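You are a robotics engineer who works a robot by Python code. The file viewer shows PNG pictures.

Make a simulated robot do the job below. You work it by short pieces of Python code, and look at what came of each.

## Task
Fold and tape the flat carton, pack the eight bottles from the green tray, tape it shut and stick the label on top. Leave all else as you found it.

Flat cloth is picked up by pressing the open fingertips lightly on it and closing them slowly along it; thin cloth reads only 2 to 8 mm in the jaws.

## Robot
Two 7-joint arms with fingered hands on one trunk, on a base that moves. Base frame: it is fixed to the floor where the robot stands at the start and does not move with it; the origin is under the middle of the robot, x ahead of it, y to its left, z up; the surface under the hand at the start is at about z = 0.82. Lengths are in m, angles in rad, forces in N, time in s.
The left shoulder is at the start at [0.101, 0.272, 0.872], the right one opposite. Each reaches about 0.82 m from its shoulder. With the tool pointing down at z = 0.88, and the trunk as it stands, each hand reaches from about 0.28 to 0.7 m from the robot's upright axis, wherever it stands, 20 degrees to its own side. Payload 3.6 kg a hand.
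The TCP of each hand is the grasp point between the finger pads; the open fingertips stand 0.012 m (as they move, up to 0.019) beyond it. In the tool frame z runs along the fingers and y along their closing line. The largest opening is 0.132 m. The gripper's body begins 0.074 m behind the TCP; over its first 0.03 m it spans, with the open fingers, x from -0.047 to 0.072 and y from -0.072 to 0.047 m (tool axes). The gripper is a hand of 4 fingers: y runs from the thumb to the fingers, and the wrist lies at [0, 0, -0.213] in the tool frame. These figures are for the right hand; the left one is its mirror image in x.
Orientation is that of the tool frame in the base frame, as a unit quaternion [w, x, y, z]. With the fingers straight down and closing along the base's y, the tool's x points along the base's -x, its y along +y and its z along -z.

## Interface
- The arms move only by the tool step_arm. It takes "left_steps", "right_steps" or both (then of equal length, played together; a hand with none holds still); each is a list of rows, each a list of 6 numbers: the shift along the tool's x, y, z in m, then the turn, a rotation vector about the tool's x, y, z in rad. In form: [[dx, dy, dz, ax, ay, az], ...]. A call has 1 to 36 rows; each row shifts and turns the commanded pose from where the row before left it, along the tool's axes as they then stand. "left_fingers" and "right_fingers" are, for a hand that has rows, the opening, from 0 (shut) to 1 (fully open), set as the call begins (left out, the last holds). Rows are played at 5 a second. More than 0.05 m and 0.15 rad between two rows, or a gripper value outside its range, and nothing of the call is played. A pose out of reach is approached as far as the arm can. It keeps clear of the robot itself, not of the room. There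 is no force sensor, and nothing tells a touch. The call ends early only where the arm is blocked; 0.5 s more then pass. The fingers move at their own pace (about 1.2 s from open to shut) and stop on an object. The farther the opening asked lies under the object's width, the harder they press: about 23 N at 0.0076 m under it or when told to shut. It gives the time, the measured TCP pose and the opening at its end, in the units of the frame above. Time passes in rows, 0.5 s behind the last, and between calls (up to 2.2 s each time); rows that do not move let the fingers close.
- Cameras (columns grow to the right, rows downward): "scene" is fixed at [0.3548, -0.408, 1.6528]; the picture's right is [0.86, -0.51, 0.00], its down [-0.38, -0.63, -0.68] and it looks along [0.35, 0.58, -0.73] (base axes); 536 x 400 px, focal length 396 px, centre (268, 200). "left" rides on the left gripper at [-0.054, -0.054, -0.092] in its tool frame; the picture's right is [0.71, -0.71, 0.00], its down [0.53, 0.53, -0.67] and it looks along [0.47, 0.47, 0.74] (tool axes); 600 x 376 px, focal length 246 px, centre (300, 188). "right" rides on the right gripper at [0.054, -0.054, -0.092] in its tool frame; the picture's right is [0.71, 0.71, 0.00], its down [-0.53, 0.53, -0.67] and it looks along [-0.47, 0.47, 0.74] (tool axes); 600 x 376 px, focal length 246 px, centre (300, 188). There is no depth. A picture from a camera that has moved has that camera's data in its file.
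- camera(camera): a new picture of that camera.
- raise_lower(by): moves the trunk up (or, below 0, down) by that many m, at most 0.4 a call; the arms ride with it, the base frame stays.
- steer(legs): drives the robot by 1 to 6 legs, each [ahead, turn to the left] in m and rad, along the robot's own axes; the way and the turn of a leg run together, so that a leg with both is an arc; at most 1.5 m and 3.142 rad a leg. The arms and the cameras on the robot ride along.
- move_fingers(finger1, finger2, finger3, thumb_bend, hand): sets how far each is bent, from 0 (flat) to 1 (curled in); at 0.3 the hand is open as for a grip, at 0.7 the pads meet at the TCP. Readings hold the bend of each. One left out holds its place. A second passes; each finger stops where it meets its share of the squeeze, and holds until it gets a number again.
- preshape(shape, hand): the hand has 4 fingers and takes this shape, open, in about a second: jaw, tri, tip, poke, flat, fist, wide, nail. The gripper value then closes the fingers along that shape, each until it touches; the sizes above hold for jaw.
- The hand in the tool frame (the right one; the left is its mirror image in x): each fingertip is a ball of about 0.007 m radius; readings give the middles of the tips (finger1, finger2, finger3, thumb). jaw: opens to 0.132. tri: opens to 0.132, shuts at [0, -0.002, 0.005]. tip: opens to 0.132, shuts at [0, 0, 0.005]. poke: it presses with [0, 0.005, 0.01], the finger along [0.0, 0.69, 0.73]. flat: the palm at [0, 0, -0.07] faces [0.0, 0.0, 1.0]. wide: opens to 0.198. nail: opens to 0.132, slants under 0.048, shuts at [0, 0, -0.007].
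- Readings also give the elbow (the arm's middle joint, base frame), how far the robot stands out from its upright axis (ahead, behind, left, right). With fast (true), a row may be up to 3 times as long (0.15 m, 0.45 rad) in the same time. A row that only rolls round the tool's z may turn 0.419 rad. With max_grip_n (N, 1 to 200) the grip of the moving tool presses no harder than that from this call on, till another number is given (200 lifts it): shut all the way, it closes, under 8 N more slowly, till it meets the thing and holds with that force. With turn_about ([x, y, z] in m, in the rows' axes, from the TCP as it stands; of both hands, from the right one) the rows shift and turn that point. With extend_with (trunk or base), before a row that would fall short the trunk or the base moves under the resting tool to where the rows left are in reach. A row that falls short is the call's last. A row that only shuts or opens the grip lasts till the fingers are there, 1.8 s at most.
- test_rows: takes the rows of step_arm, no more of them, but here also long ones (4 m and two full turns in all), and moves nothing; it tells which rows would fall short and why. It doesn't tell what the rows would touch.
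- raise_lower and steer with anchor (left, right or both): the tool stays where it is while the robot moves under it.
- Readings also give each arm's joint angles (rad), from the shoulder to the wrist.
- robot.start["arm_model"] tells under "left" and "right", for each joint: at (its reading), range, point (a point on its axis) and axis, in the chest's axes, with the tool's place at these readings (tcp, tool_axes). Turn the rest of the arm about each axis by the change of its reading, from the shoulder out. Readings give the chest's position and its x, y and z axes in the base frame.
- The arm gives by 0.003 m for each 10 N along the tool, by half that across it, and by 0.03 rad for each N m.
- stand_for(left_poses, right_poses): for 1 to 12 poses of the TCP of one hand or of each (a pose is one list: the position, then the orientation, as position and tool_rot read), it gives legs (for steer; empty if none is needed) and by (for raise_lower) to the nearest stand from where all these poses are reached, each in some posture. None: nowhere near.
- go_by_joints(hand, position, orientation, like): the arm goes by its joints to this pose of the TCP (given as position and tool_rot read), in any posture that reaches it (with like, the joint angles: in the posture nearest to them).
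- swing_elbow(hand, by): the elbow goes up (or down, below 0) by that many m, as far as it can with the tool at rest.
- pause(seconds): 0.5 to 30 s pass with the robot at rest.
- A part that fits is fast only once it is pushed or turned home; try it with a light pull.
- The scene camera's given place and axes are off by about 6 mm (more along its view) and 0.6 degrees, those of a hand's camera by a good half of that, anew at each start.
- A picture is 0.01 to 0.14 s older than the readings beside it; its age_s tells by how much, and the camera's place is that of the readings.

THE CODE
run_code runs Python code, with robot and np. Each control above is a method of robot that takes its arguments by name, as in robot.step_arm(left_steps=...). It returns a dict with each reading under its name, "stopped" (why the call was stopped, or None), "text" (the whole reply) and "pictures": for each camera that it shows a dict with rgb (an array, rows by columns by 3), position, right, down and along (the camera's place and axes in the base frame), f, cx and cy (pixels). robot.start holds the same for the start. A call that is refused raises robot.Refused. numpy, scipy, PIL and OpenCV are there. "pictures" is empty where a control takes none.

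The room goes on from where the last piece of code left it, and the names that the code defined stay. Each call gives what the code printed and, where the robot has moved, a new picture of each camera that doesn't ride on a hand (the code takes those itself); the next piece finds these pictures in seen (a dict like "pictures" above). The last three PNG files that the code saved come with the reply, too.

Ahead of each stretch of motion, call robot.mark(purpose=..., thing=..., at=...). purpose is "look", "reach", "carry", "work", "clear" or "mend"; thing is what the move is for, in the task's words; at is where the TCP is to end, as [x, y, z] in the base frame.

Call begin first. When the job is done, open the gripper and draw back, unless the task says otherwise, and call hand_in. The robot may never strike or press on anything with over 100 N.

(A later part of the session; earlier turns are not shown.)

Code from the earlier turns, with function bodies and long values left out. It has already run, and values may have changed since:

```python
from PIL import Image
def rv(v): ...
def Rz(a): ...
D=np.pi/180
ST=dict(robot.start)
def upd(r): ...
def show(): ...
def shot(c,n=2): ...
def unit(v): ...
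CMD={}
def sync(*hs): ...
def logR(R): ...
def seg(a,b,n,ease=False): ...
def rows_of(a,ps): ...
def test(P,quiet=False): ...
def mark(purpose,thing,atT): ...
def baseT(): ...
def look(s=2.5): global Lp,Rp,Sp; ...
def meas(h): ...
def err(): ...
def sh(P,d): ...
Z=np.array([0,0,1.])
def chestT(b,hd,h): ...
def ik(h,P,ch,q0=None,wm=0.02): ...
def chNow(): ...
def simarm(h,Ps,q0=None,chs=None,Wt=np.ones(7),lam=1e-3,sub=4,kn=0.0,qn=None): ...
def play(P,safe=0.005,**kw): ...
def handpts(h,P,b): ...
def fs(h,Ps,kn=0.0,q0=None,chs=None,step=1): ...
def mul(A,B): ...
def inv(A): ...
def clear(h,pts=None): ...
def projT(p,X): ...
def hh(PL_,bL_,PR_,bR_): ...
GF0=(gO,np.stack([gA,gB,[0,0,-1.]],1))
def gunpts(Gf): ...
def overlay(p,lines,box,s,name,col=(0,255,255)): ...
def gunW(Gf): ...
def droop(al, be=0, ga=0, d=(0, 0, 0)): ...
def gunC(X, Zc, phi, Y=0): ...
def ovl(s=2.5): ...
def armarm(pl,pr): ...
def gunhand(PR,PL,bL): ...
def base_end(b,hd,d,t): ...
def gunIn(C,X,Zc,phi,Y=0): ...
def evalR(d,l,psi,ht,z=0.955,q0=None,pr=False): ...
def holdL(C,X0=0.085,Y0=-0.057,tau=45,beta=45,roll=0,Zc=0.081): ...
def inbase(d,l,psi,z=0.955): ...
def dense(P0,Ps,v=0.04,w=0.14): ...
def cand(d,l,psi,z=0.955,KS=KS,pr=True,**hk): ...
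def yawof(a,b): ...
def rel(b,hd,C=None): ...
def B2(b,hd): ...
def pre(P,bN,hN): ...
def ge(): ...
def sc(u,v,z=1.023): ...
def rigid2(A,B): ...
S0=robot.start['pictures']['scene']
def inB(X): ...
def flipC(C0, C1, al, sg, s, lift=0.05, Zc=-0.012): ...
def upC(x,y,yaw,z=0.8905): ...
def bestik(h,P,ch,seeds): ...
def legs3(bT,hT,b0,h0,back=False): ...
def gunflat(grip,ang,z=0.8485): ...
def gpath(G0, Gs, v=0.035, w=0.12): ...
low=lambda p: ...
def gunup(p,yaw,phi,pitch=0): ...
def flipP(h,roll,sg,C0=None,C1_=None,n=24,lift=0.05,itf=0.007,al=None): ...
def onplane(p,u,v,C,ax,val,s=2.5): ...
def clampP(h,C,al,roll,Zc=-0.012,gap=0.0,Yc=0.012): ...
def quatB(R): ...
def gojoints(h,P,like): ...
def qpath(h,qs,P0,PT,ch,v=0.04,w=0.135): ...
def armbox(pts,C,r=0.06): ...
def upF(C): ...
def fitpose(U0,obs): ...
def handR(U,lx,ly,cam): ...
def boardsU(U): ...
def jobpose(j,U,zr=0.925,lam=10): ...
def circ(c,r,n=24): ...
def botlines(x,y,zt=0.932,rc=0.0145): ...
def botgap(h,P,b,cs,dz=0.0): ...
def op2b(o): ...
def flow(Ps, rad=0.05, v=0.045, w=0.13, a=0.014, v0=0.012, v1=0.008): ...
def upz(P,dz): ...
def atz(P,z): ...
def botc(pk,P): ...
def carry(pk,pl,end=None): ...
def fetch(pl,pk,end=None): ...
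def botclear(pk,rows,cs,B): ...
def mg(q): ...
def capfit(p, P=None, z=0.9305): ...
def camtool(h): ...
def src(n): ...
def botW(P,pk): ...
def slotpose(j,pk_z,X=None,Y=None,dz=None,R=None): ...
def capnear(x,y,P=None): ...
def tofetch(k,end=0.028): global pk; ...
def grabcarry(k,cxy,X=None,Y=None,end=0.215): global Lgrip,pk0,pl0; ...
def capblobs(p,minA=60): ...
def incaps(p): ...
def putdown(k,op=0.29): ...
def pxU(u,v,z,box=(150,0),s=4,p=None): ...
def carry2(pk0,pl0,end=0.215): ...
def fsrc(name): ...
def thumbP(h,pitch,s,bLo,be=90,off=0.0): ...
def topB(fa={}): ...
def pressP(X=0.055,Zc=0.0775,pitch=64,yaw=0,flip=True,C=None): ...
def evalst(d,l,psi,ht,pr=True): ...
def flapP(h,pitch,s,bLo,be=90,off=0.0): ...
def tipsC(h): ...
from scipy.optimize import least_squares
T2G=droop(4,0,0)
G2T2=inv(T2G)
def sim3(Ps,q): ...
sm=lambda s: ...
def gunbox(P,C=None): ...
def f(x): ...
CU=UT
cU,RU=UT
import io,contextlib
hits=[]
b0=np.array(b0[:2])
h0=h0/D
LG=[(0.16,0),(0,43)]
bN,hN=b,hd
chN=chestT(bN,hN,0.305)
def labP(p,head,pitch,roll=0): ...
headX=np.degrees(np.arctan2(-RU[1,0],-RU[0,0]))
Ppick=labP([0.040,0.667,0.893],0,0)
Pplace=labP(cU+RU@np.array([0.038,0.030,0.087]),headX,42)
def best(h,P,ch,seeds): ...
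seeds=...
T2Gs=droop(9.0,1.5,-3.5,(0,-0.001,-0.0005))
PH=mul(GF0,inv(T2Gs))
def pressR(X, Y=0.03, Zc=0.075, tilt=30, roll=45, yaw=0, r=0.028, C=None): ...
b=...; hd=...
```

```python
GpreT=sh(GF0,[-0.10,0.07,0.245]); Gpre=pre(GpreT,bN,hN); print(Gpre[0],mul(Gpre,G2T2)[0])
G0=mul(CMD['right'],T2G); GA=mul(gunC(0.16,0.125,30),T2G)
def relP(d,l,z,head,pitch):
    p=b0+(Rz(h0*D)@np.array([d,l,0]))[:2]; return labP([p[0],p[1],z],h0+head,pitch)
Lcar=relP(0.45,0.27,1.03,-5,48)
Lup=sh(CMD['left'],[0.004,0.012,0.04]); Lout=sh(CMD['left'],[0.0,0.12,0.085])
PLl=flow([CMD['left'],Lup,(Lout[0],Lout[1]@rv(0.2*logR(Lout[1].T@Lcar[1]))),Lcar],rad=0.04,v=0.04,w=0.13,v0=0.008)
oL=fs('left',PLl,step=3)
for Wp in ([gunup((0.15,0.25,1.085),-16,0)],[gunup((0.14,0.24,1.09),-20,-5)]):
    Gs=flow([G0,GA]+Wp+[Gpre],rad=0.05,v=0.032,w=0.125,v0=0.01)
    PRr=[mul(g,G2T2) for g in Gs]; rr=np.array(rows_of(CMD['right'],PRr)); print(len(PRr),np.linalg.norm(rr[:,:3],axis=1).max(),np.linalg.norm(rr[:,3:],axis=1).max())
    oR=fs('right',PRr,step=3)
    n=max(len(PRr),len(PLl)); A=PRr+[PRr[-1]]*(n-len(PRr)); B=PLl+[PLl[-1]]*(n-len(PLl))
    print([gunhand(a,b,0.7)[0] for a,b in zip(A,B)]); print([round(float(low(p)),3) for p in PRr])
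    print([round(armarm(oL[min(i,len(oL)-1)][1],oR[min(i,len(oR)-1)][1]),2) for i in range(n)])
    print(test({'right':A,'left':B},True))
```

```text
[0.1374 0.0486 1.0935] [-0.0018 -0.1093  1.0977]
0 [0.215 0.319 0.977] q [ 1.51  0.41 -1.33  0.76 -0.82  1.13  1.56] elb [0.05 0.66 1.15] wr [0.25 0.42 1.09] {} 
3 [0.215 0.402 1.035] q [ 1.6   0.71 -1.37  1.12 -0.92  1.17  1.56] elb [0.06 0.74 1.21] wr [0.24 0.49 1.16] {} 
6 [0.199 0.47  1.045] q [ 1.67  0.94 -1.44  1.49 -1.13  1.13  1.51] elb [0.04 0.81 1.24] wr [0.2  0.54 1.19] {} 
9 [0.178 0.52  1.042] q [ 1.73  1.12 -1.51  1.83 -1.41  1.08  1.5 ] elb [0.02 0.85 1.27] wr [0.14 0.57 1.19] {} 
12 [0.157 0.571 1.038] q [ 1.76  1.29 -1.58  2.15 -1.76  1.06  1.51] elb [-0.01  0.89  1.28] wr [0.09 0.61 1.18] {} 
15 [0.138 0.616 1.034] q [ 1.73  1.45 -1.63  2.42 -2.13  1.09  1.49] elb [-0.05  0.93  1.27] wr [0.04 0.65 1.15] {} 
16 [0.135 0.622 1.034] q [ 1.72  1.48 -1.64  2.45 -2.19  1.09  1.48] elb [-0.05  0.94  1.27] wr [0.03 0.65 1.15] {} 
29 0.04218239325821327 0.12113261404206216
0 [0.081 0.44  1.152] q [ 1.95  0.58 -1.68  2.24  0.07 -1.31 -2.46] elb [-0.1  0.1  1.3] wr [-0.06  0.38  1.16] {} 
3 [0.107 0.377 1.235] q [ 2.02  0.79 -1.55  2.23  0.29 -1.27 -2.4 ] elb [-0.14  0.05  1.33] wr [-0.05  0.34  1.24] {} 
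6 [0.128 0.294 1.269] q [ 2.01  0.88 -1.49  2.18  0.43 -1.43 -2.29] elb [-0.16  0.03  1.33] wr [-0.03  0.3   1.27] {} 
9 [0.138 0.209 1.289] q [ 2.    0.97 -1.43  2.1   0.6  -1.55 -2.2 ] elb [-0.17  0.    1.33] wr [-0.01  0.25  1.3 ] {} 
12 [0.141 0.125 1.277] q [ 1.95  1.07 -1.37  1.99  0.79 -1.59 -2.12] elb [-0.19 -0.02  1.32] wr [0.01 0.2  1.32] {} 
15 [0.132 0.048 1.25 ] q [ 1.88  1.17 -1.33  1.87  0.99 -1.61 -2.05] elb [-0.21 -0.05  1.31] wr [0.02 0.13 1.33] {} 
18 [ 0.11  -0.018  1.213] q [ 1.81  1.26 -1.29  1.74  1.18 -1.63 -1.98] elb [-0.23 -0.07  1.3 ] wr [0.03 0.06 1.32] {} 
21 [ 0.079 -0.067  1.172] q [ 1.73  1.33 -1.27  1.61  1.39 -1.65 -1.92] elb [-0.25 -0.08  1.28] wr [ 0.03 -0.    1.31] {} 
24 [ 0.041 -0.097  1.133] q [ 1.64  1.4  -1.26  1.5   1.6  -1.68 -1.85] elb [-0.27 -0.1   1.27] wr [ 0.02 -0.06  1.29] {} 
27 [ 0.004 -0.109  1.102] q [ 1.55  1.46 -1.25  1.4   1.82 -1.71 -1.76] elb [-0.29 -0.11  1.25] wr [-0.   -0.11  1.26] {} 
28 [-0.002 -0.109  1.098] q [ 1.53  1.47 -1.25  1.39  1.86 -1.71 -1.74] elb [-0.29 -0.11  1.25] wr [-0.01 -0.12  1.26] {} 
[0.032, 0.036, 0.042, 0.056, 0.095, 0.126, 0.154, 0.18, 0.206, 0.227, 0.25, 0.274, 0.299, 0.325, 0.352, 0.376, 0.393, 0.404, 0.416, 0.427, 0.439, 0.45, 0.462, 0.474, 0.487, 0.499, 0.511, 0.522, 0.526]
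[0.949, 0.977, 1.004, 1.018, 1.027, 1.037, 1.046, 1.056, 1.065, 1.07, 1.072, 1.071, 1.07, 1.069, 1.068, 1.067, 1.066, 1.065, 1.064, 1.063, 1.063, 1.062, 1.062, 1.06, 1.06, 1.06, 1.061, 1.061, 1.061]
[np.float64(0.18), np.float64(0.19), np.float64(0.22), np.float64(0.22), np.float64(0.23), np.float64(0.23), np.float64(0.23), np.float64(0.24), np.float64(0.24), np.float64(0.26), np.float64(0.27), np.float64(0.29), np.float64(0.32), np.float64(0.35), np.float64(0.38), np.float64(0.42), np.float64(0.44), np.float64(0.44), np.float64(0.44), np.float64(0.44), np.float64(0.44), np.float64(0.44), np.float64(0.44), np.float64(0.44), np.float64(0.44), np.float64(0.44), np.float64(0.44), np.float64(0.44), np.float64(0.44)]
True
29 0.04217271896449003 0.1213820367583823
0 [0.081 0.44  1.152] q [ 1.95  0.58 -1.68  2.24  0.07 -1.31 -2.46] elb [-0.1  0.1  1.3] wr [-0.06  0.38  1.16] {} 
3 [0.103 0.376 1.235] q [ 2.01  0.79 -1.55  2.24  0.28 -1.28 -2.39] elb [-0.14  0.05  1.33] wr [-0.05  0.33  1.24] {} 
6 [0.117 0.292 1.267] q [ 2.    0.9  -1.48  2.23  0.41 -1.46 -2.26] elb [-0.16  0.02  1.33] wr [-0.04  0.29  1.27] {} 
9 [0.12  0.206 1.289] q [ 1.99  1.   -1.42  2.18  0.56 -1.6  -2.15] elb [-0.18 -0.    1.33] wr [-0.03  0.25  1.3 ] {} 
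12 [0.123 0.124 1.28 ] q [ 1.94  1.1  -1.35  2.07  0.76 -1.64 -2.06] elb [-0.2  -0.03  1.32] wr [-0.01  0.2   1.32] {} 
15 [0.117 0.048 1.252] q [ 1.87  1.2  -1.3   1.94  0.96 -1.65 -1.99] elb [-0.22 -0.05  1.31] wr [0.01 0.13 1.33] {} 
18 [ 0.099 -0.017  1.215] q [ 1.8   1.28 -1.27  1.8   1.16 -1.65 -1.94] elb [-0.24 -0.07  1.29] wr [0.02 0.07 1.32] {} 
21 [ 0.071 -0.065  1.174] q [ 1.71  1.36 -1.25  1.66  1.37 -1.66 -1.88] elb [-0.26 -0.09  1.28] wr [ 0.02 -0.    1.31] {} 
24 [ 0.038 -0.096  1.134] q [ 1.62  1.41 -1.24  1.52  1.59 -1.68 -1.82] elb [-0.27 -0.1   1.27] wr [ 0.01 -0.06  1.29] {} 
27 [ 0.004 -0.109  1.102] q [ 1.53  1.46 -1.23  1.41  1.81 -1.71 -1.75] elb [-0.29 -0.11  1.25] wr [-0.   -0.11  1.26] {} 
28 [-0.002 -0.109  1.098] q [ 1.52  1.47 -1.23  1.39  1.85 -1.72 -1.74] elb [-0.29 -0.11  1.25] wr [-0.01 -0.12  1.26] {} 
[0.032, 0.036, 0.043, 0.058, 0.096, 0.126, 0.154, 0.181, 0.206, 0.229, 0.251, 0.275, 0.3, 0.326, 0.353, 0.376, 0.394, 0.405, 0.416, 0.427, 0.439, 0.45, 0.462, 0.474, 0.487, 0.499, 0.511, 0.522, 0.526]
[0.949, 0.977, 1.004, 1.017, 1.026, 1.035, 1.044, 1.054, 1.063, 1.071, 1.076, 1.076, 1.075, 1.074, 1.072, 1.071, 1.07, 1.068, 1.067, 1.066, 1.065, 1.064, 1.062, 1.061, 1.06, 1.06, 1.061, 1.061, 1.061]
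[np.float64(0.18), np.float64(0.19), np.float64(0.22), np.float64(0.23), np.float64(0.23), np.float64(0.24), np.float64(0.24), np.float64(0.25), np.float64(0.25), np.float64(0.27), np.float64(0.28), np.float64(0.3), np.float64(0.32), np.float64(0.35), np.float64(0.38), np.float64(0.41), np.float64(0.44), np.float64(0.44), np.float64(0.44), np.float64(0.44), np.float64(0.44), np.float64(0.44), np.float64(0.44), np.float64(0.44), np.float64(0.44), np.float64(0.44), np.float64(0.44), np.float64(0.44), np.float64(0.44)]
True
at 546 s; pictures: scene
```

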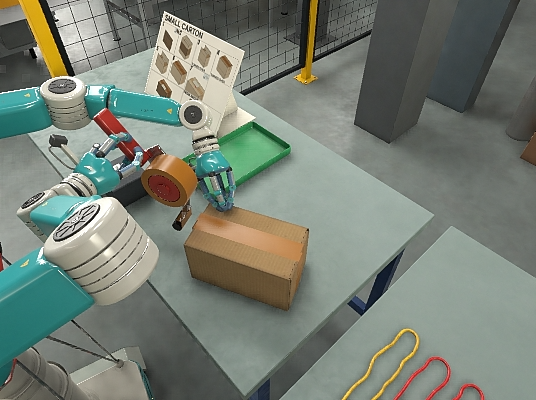

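```python
def simh(h,Ps,q,ch=None): return [simarm(h,Ps,q0=q,chs=None if ch is None else [ch],lam=lam,Wt=Wt,kn=kn,sub=3) for lam,Wt,kn in ((1e-3,np.ones(7),0),(0.05,np.ones(7),0),(0.02,np.array([2,2,2,2,1,1,1.]),0.005))]
ch0=chNow(); qL=np.array(ST['left_joint angles'])
def relP(d,l,z,head,pitch,roll=180):
    p=b0+(Rz(h0*D)@np.array([d,l,0]))[:2]; return labP([p[0],p[1],z],h0+head,pitch,roll)
Lcar=relP(0.56,0.22,1.04,-8,22)
qC,e,m,pts=ik('left',Lcar,ch0,np.array([1.2,0.8,-1.4,1.7,-0.2,-0.8,1.4]),wm=0.03); print(np.round(qC,2),e,np.round(pts[3],2),np.round(pts[6],2),clear('left',pts),Lcar[0])
Lup=sh(CMD['left'],[0.003,0.012,0.04]); P1=seg(CMD['left'],Lup,3); q1=simarm('left',P1)[-1][0]
qm=(q1+qC)/2; qm[4]=-0.25; qm[5]=0.05
PLl=P1+qpath('left',[q1,qm,qC],Lup,Lcar,ch0,v=0.038,w=0.125)
oL=fs('left',PLl,step=2)
print([np.round(o[-1][0],2).tolist() for o in simh('left',PLl,qL)])
Gs=flow([G0,GA,gunup((0.15,0.25,1.085),-16,0),Gpre],rad=0.05,v=0.032,w=0.125,v0=0.01); PRr=[mul(g,G2T2) for g in Gs]; oR=simarm('right',PRr)
n=max(len(PRr),len(PLl)); A=PRr+[PRr[-1]]*(n-len(PRr)); B=PLl+[PLl[-1]]*(n-len(PLl))
print([gunhand(a,b,0.7)[0] for a,b in zip(A,B)]); print([float(hh(b,0.7,a,0.62)[0]) for a,b in zip(A,B)])
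print([round(float(armarm(oL[min(i,len(oL)-1)][1],oR[min(i,len(oR)-1)][1])),2) for i in range(n)])
print([round(float((lambda X,Rr,N:(X[:,2]-Rr).min())(*handpts('left',p,0.7))),3) for p in PLl])
print(test({'right':A,'left':B},True))
```

```text
[ 0.96  1.08 -0.92  2.21  0.28 -1.2   1.3 ] 1.7333771618954602e-05 [-0.01  0.9   1.1 ] [0.09 0.6  1.1 ] {'stand': np.float64(0.154), 'bottles': np.float64(0.209), 'tray': np.float64(0.252), 'card': np.float64(0.302), 'table': np.float64(0.227)} [0.2296 0.5487 1.0419]
0 [0.215 0.318 0.977] q [ 1.51  0.41 -1.33  0.75 -0.82  1.13  1.56] elb [0.05 0.66 1.15] wr [0.25 0.42 1.09] {} 
2 [0.217 0.326 1.003] q [ 1.54  0.45 -1.33  0.79 -0.81  1.16  1.59] elb [0.06 0.67 1.17] wr [0.25 0.43 1.11] {} 
4 [0.217 0.304 1.025] q [ 1.46  0.51 -1.23  0.94 -0.76  0.96  1.59] elb [0.06 0.69 1.15] wr [0.24 0.43 1.11] {} 
6 [0.221 0.295 1.054] q [ 1.37  0.56 -1.13  1.09 -0.72  0.75  1.6 ] elb [0.06 0.72 1.13] wr [0.23 0.44 1.11] {} 
8 [0.231 0.299 1.082] q [ 1.29  0.62 -1.06  1.24 -0.69  0.51  1.65] elb [0.05 0.75 1.11] wr [0.22 0.45 1.11] {} 
10 [0.245 0.318 1.105] q [ 1.23  0.69 -1.05  1.4  -0.67  0.25  1.74] elb [0.05 0.77 1.1 ] wr [0.21 0.47 1.11] {} 
12 [0.26  0.349 1.117] q [ 1.25  0.8  -1.15  1.57 -0.6  -0.07  1.86] elb [0.05 0.8  1.12] wr [0.2  0.49 1.11] {} 
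14 [0.27  0.391 1.114] q [ 1.33  0.93 -1.31  1.74 -0.41 -0.38  1.89] elb [0.04 0.83 1.15] wr [0.18 0.52 1.11] {} 
16 [0.27  0.439 1.097] q [ 1.39  1.03 -1.43  1.9  -0.18 -0.65  1.85] elb [0.03 0.85 1.18] wr [0.15 0.55 1.11] {} 
18 [0.256 0.493 1.071] q [ 1.44  1.13 -1.51  2.07  0.04 -0.88  1.8 ] elb [0.02 0.87 1.2 ] wr [0.13 0.57 1.11] {} 
20 [0.23  0.549 1.042] q [ 1.47  1.21 -1.57  2.22  0.24 -1.09  1.74] elb [0.01 0.89 1.21] wr [0.09 0.6  1.1 ] {} 
[[1.48, 1.21, -1.57, 2.22, 0.24, -1.09, 1.74], [1.47, 1.21, -1.57, 2.22, 0.24, -1.09, 1.74], [1.2, 1.18, -1.24, 2.22, 0.27, -1.14, 1.53]]
[0.032, 0.031, 0.028, 0.025, 0.024, 0.024, 0.026, 0.034, 0.049, 0.068, 0.091, 0.117, 0.144, 0.169, 0.194, 0.22, 0.247, 0.277, 0.307, 0.34, 0.374, 0.385, 0.397, 0.409, 0.421, 0.433, 0.446, 0.455, 0.459]
[0.118, 0.121, 0.125, 0.132, 0.14, 0.145, 0.15, 0.154, 0.161, 0.174, 0.19, 0.212, 0.238, 0.268, 0.302, 0.339, 0.377, 0.417, 0.458, 0.496, 0.53, 0.55, 0.566, 0.576, 0.584, 0.59, 0.596, 0.6, 0.602]
[0.18, 0.19, 0.2, 0.22, 0.23, 0.23, 0.23, 0.24, 0.25, 0.25, 0.27, 0.28, 0.3, 0.32, 0.34, 0.37, 0.39, 0.42, 0.44, 0.44, 0.44, 0.44, 0.44, 0.44, 0.44, 0.44, 0.44, 0.44, 0.44]
[0.96, 0.974, 0.987, 0.996, 0.999, 1.0, 1.003, 1.008, 1.014, 1.02, 1.026, 1.032, 1.036, 1.039, 1.04, 1.039, 1.036, 1.031, 1.025, 1.018, 1.01]
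True
at 546 s; pictures: scene
```

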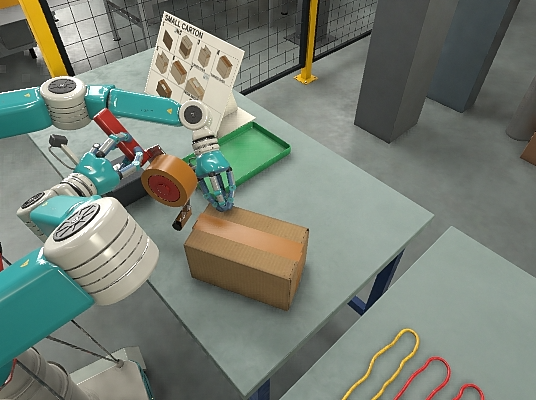

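```python
Lcar=relP(0.545,0.22,1.035,-12,22)
qC,e,m,pts=ik('left',Lcar,ch0,np.array([1.3,1.1,-1.4,2.1,0.2,-1.0,1.6]),wm=0.005); print(np.round(qC,2),e,np.round(pts[3],2))
qm=(q1+qC)/2; qm[4]=-0.25; qm[5]=0.1; qm[1]+=0.17; qm[3]-=0.0
PLl=P1+qpath('left',[q1,qm,qC],Lup,Lcar,ch0,v=0.036,w=0.115)
oL=fs('left',PLl,step=3)
ends=[np.round(o[-1][0],2).tolist() for o in simh('left',PLl,qL)]; print(ends)
n=max(len(PRr),len(PLl)); A=PRr+[PRr[-1]]*(n-len(PRr)); B=PLl+[PLl[-1]]*(n-len(PLl))
gh=[gunhand(a,b,0.7)[0] for a,b in zip(A,B)]; print(gh)
ok=test({'right':A,'left':B},True)
if ok and min(gh)>0.025 and all(q[5]<-0.5 for q in ends):
    mark('carry','tape gun',A[-1][0])
    play({'right':A,'left':B}); err(); show(); look(); ovl()
```

```text
[ 1.26  1.25 -1.34  2.27  0.23 -1.05  1.59] 7.732541388114495e-07 [-0.01  0.92  1.18]
0 [0.215 0.318 0.977] q [ 1.51  0.41 -1.33  0.75 -0.82  1.13  1.56] elb [0.05 0.66 1.15] wr [0.25 0.42 1.09] {} 
3 [0.232 0.333 1.019] q [ 1.51  0.52 -1.29  0.86 -0.8   1.07  1.61] elb [0.06 0.69 1.17] wr [0.26 0.45 1.12] {} 
6 [0.271 0.363 1.066] q [ 1.42  0.7  -1.19  1.08 -0.75  0.79  1.67] elb [0.06 0.76 1.16] wr [0.27 0.5  1.14] {} 
9 [0.296 0.402 1.105] q [ 1.33  0.87 -1.13  1.32 -0.73  0.46  1.81] elb [0.05 0.81 1.15] wr [0.25 0.55 1.14] {} 
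12 [0.3   0.439 1.12 ] q [ 1.39  1.05 -1.34  1.6  -0.69 -0.    2.07] elb [0.03 0.86 1.18] wr [0.22 0.58 1.14] {} 
15 [0.285 0.484 1.102] q [ 1.62  1.17 -1.72  1.88 -0.33 -0.47  2.08] elb [0.01 0.87 1.24] wr [0.17 0.59 1.12] {} 
18 [0.239 0.535 1.055] q [ 1.71  1.22 -1.89  2.17  0.02 -0.86  1.98] elb [0.   0.88 1.26] wr [0.11 0.61 1.1 ] {} 
19 [0.215 0.552 1.037] q [ 1.73  1.23 -1.92  2.27  0.12 -0.99  1.96] elb [-0.    0.88  1.26] wr [0.08 0.61 1.1 ] {} 
[[1.74, 1.23, -1.93, 2.27, 0.12, -0.99, 1.97], [1.73, 1.23, -1.92, 2.27, 0.12, -0.99, 1.96], [1.5, 1.26, -1.64, 2.27, 0.18, -1.01, 1.78]]
[0.032, 0.031, 0.028, 0.044, 0.061, 0.081, 0.104, 0.128, 0.153, 0.177, 0.2, 0.221, 0.24, 0.254, 0.27, 0.287, 0.305, 0.324, 0.345, 0.368, 0.38, 0.391, 0.403, 0.415, 0.427, 0.44, 0.452, 0.461, 0.465]
  right elbow z 1.243..1.335 end [-0.29 -0.11  1.24] q [ 1.45  1.46 -1.13  1.39  1.82 -1.75 -1.73] min|q6| 1.22 margin 0.26 (j6) err 0.000 {}
  left elbow z 1.152..1.244 end [-0.    0.9   1.23] q [ 1.54  1.26 -1.69  2.27  0.17 -1.01  1.81] min|q6| 0.00 margin 0.24 (j4) err 0.000 {}
left pos [0.2111 0.5529 1.0342] err mm [-4.   0.5 -2.6] rot err [0.001 0.002 0.004] w 0.0 bend [0.69, 0.71, 0.69, 0.72] q [ 1.74  1.23 -1.93  2.29  0.11 -1.    1.98] elb z 1.2604
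right pos [-0.0014 -0.1104  1.0965] err mm [ 0.5 -1.1 -1.2] rot err [ 0.001 -0.002  0.003] w 0.0309 bend [0.63, 0.62, 0.62, 0.61] q [ 1.52  1.48 -1.24  1.4   1.85 -1.71 -1.74] elb z 1.254
left T [0.2111 0.5529 1.0342] z [ 0.84   -0.3904 -0.3767] x [0.4216 0.9068 0.0003] q [ 1.74  1.23 -1.93  2.29  0.11 -1.    1.98] w 0.0 elbow [-0.0009  0.884   1.2604]
right T [-0.0014 -0.1104  1.0965] z [ 0.0347  0.0619 -0.9975] x [-0.9724 -0.2285 -0.048 ] q [ 1.52  1.48 -1.24  1.4   1.85 -1.71 -1.74] w 0.0309 elbow [-0.2925 -0.1079  1.254 ]
stopped None t 553.2 base [-0.3615  0.4602  0.    ] -13.146986046853224 chest [-0.354   0.4598  1.1535] [ 0.999 -0.026 -0.028] [0.555, 0.261, 0.567, 0.608] [-0.431, 0.245]
at 553 s; pictures: scene, a.png, b.png, c.png
```

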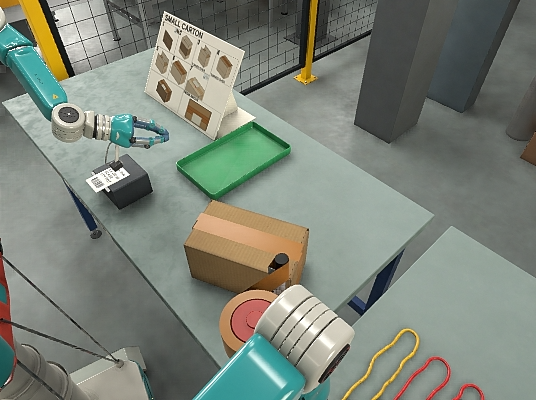

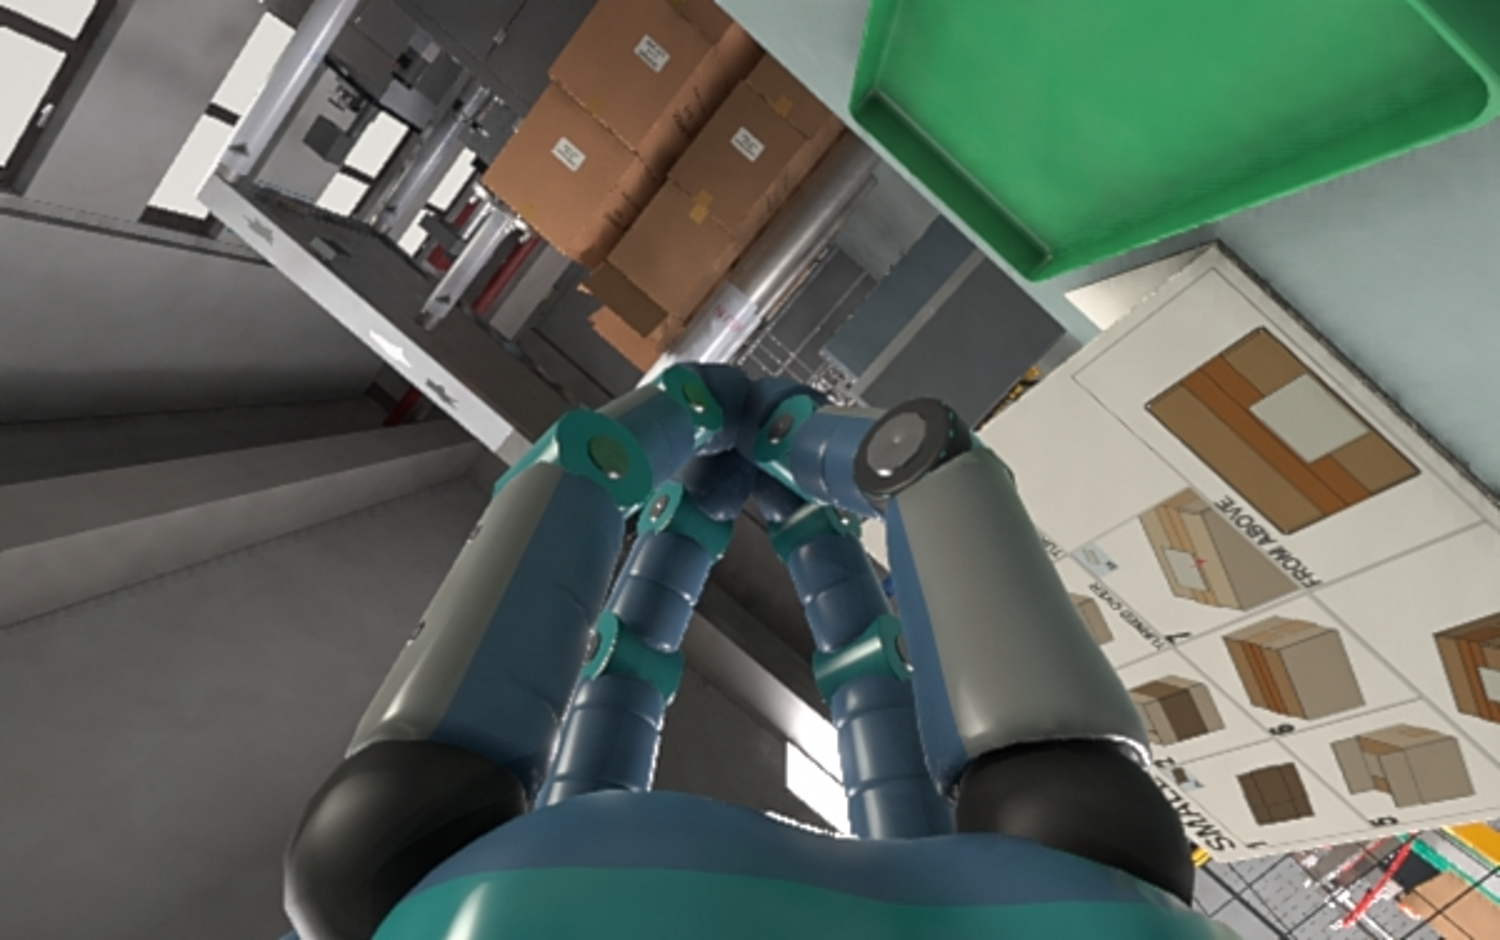

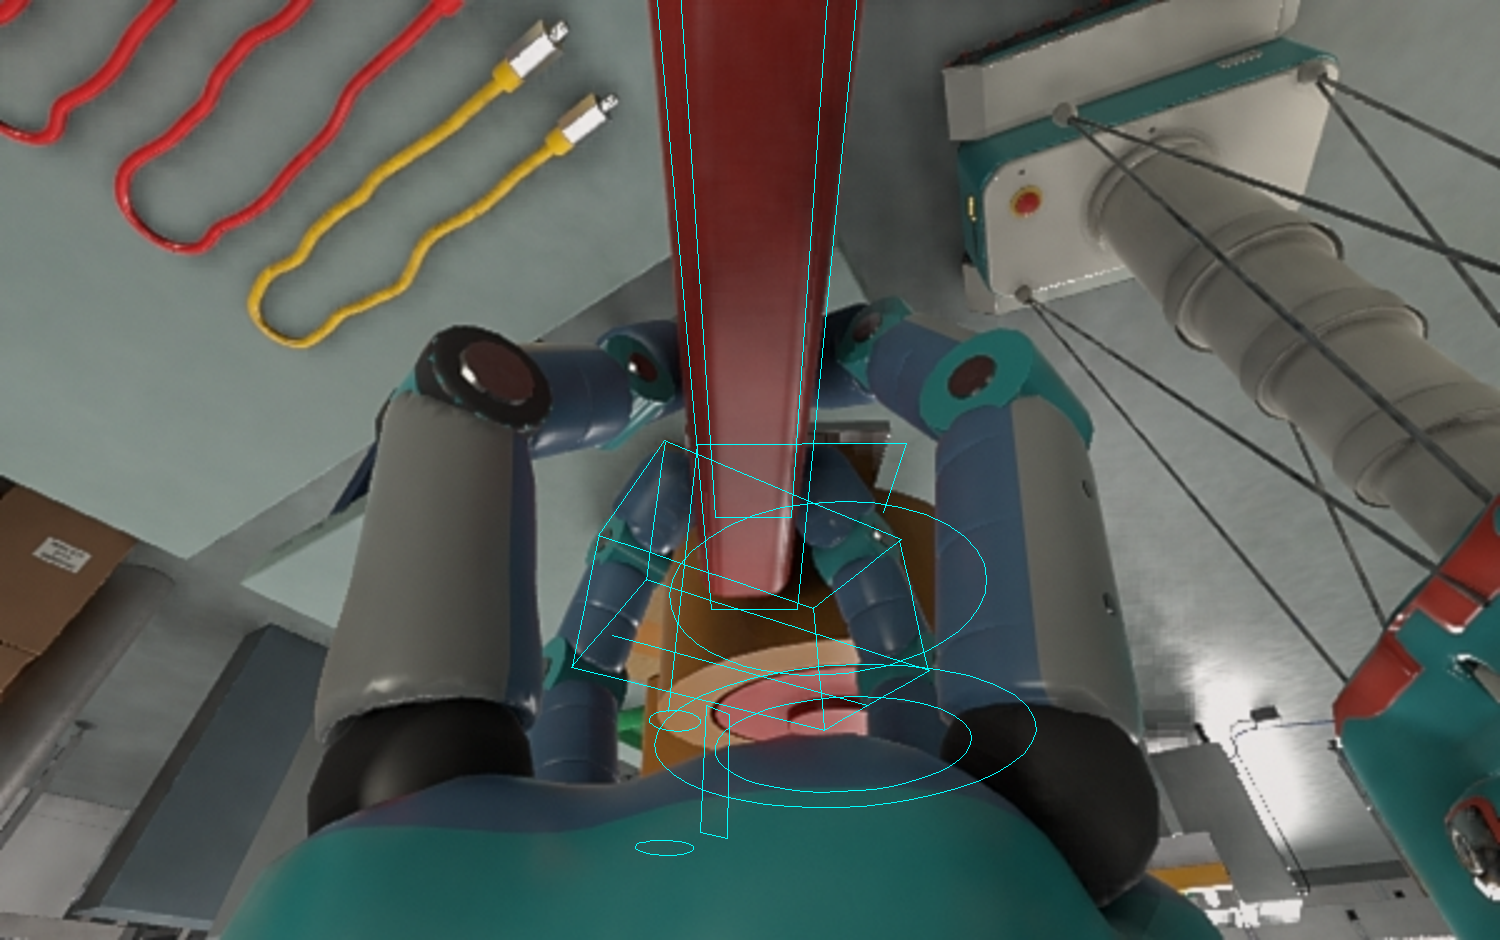

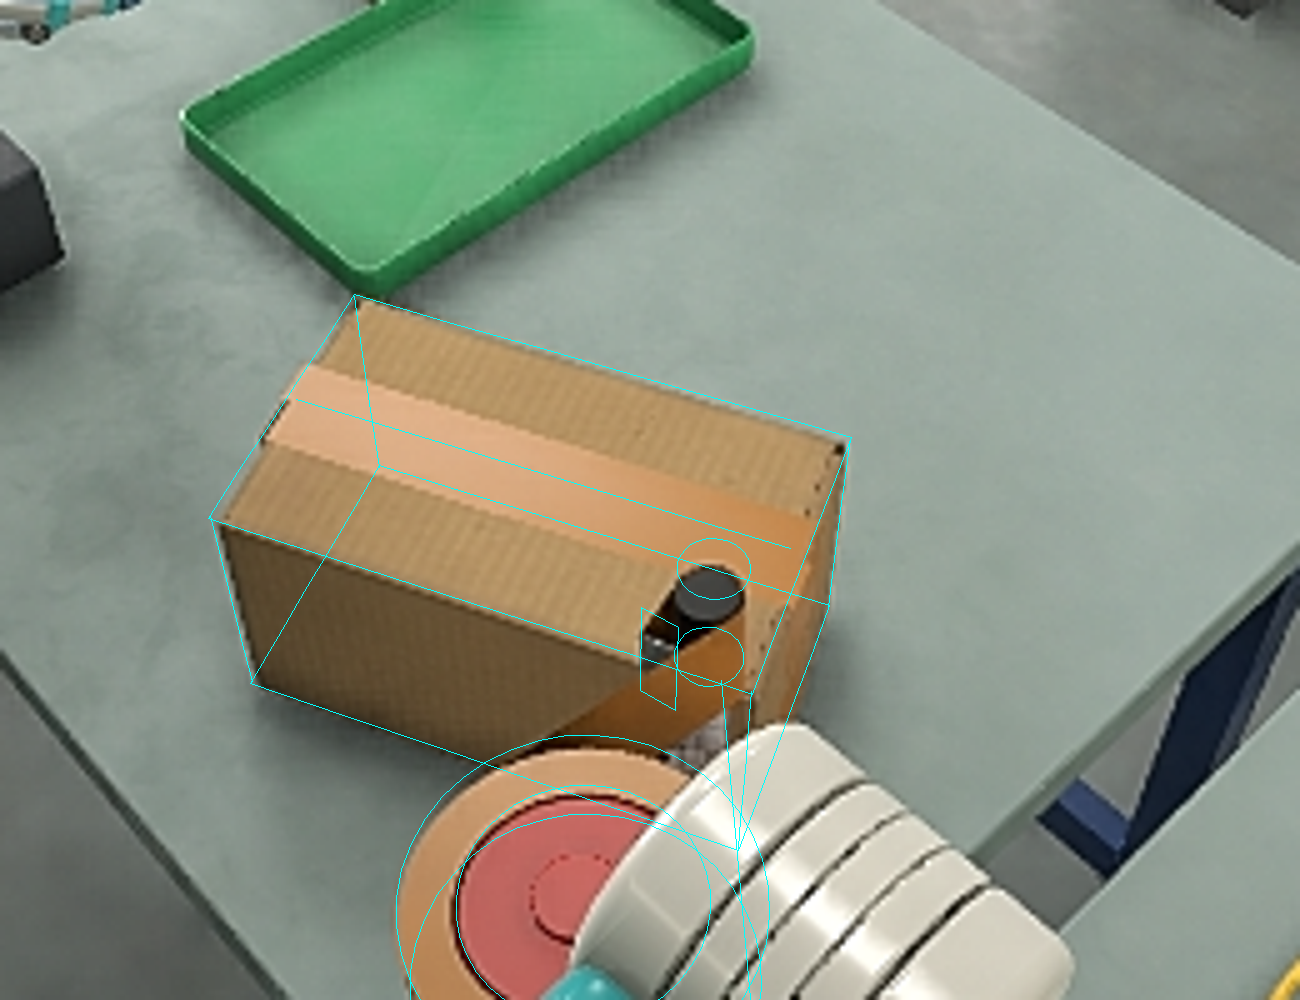

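```python
Lcard2=Lp
im=Image.fromarray(Lp['rgb']).crop((410,110,600,340)).resize((190*6,230*6),Image.BICUBIC).rotate(155,resample=Image.BICUBIC); im.save('a.png')
mark('carry','tape gun',mul(GpreT,G2T2)[0])
r=upd(robot.steer(legs=[[d_,t_*D] for d_,t_ in LG])); print(r['stopped']); sync(); show()
Lp=shot('left');Rp=shot('right');Sp=shot('scene')
W=gunW(mul(meas('right'),T2G)); overlay(Sp,W,(200,60,400,240),6,'c.png'); overlay(Rp,W,(0,0,600,376),2.5,'b.png')
```

```text
None
left T [0.1711 0.8479 1.0347] z [ 0.8848  0.2749 -0.3763] x [-0.2968  0.9549 -0.0004] q [ 1.74  1.24 -1.93  2.29  0.11 -1.    1.97] w 0.0 elbow [-0.2087  0.9513  1.2649]
right T [0.4592 0.2141 1.0965] z [-0.0153  0.0685 -0.9975] x [-0.5679 -0.8217 -0.0477] q [ 1.52  1.47 -1.24  1.4   1.85 -1.71 -1.74] w 0.0303 elbow [0.243  0.0183 1.2538]
stopped None t 557.2 base [-0.1918  0.399   0.    ] 28.621637218183785 chest [-0.1855  0.3998  1.1532] [ 0.758  0.652 -0.028] [0.555, 0.26, 0.568, 0.608] [-0.431, 0.245]
at 557 s; pictures: scene, a.png, c.png, b.png
```

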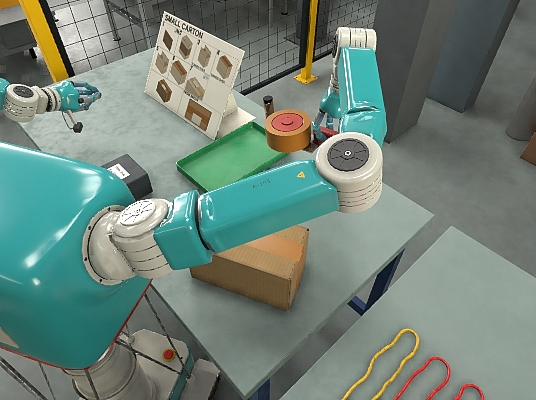

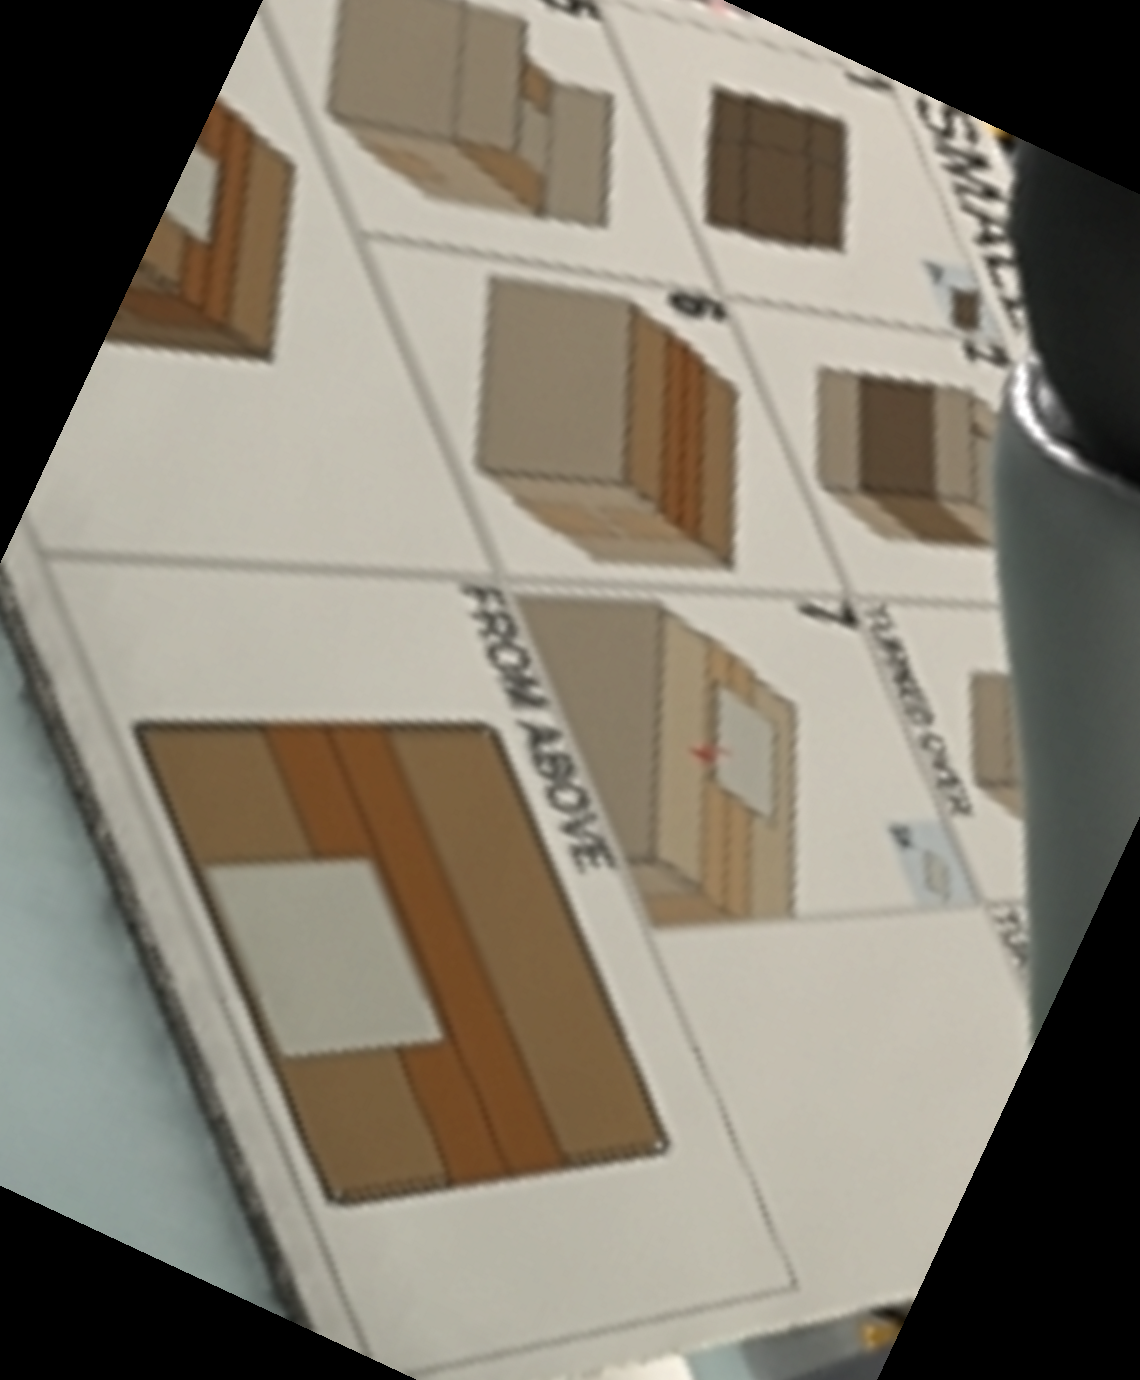

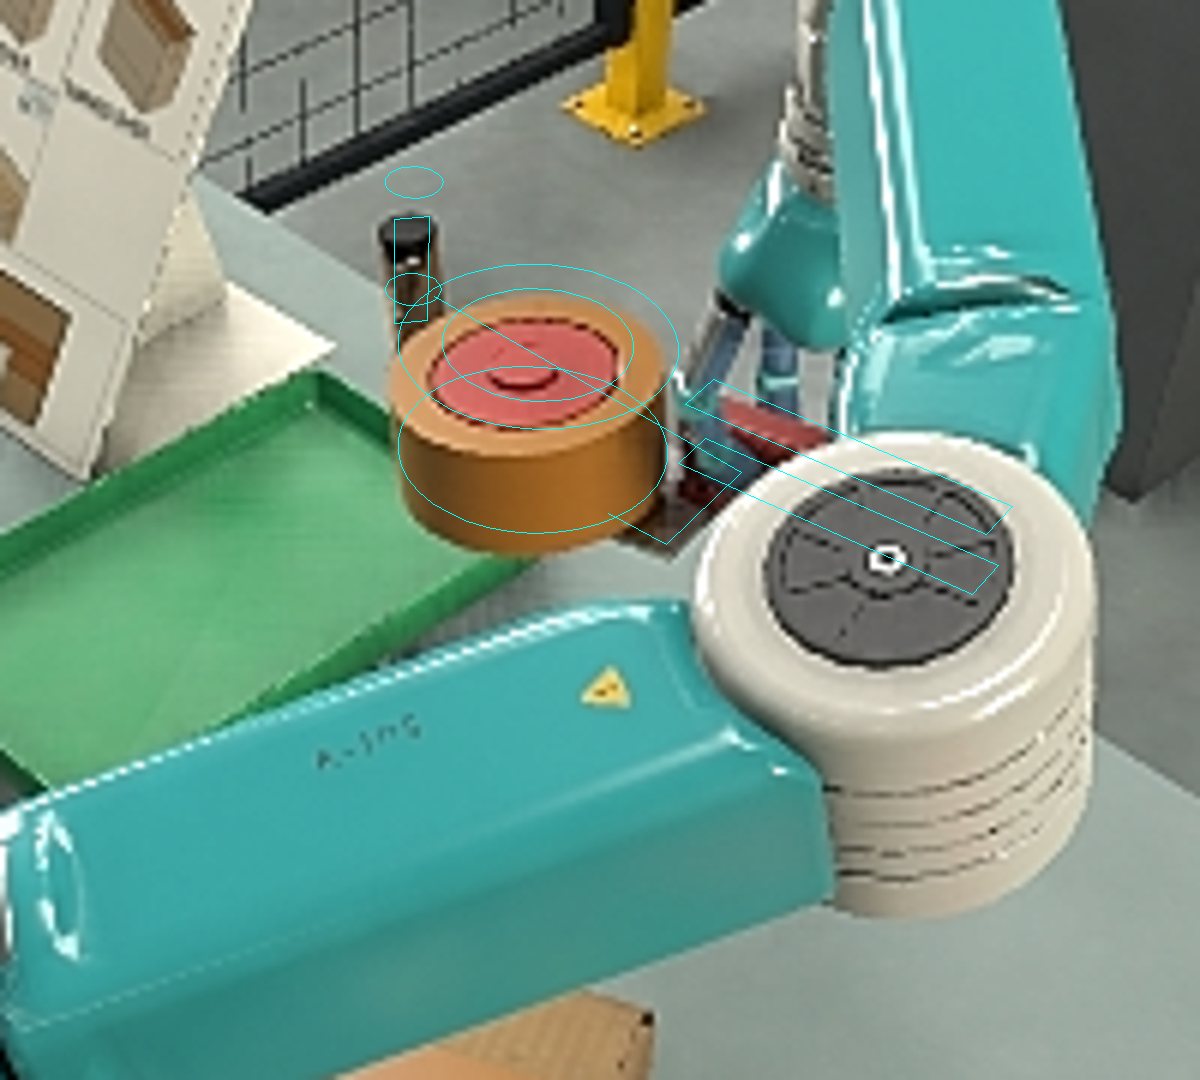

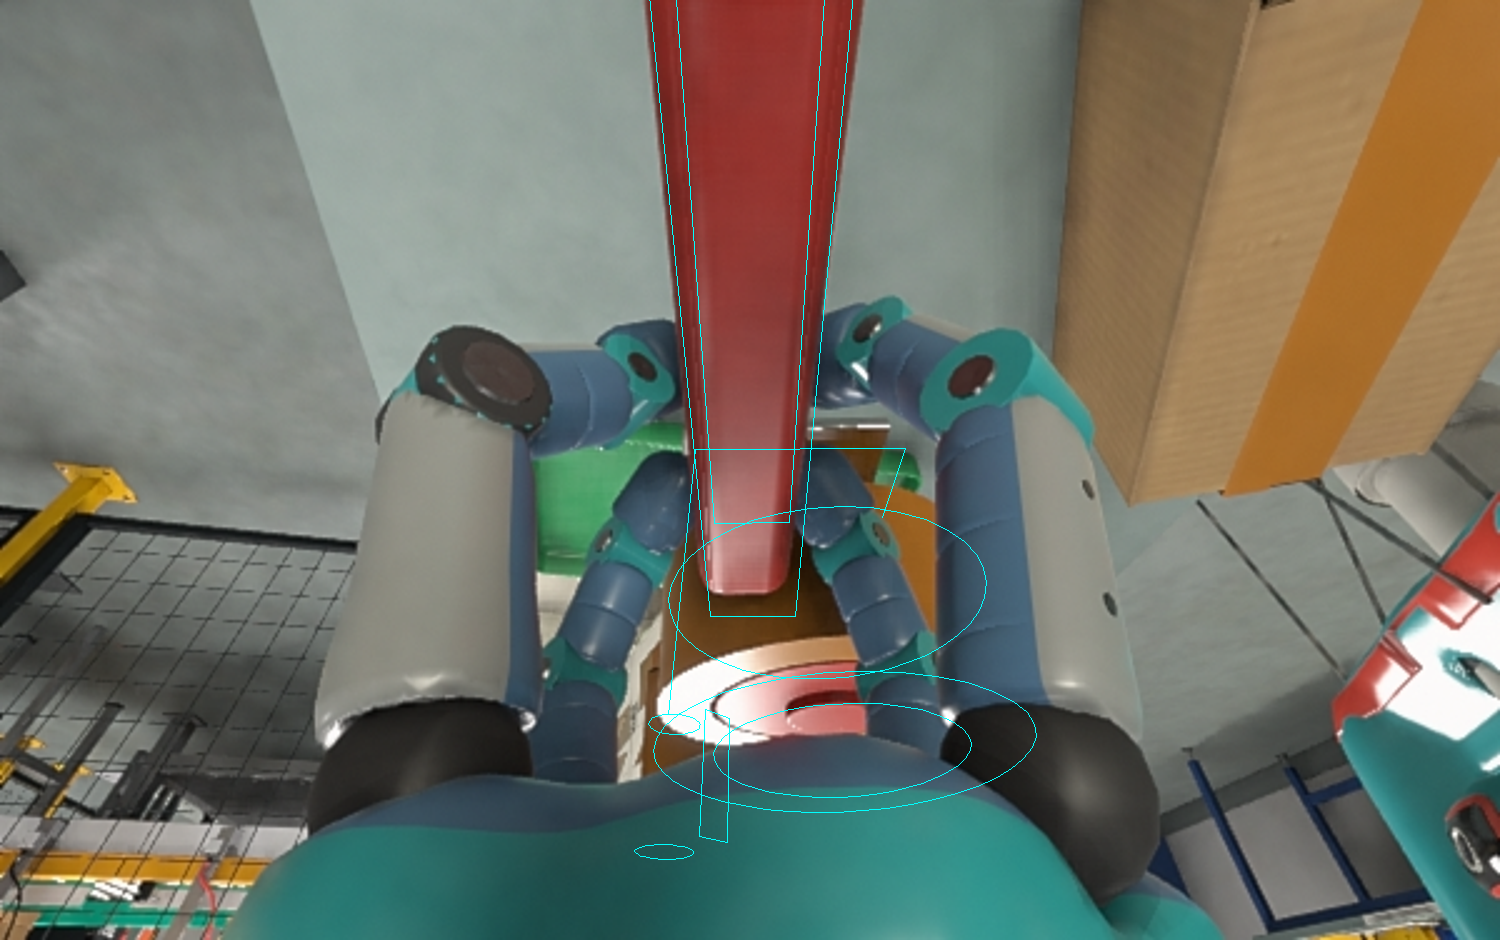

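```python
M=meas('right')
obs=[(Sp,(200+408/6,60+229/6),(0,0,-0.027)),(Sp,(200+525/6,60+374/6),(0.105,0.0617,-0.024)),(Rp,(889/2.5,425/2.5),(0.175,0.075,0.027)),(Rp,(748/2.5,594/2.5),(0.16,0.0367,-0.012)),(Sp,(200+668/6,60+560/6),(0.175,0.075,0.027))]
def f(x):
    Gf=mul(M,droop(x[0],x[1],x[2],(0,-0.001,x[3]))); return np.concatenate([projT(p,Gf[0]+Gf[1]@np.array(L))-np.array(uv) for p,uv,L in obs]+[[x[3]*500,x[1]*0.2]])
s=least_squares(f,[4,0,-2.5,0],x_scale=[1,1,1,0.001]); print(s.x,np.round(s.fun,1))
T2Gn=droop(s.x[0],s.x[1],s.x[2],(0,-0.001,s.x[3])); W=gunW(mul(M,T2Gn)); overlay(Sp,W,(200,60,400,240),6,'c.png'); overlay(Rp,W,(0,0,600,376),2.5,'b.png')
overlay(S0,gunW(GF0),(240,120,440,260),6,'a.png')
X,Rr,N=gunpts(GF0); print((X[:,1]+Rr).max(),(X[:,0]+Rr).max())
```

```text
[11.0561  2.0579 -0.3751  0.0014] [ 0.1  0.7  1.1  0.6 -0.8  1.5  1.2 -0.6  0.7 -1.1  0.7  0.4]
0.376 0.5775173274760118
at 557 s; pictures: c.png, b.png, a.png
```

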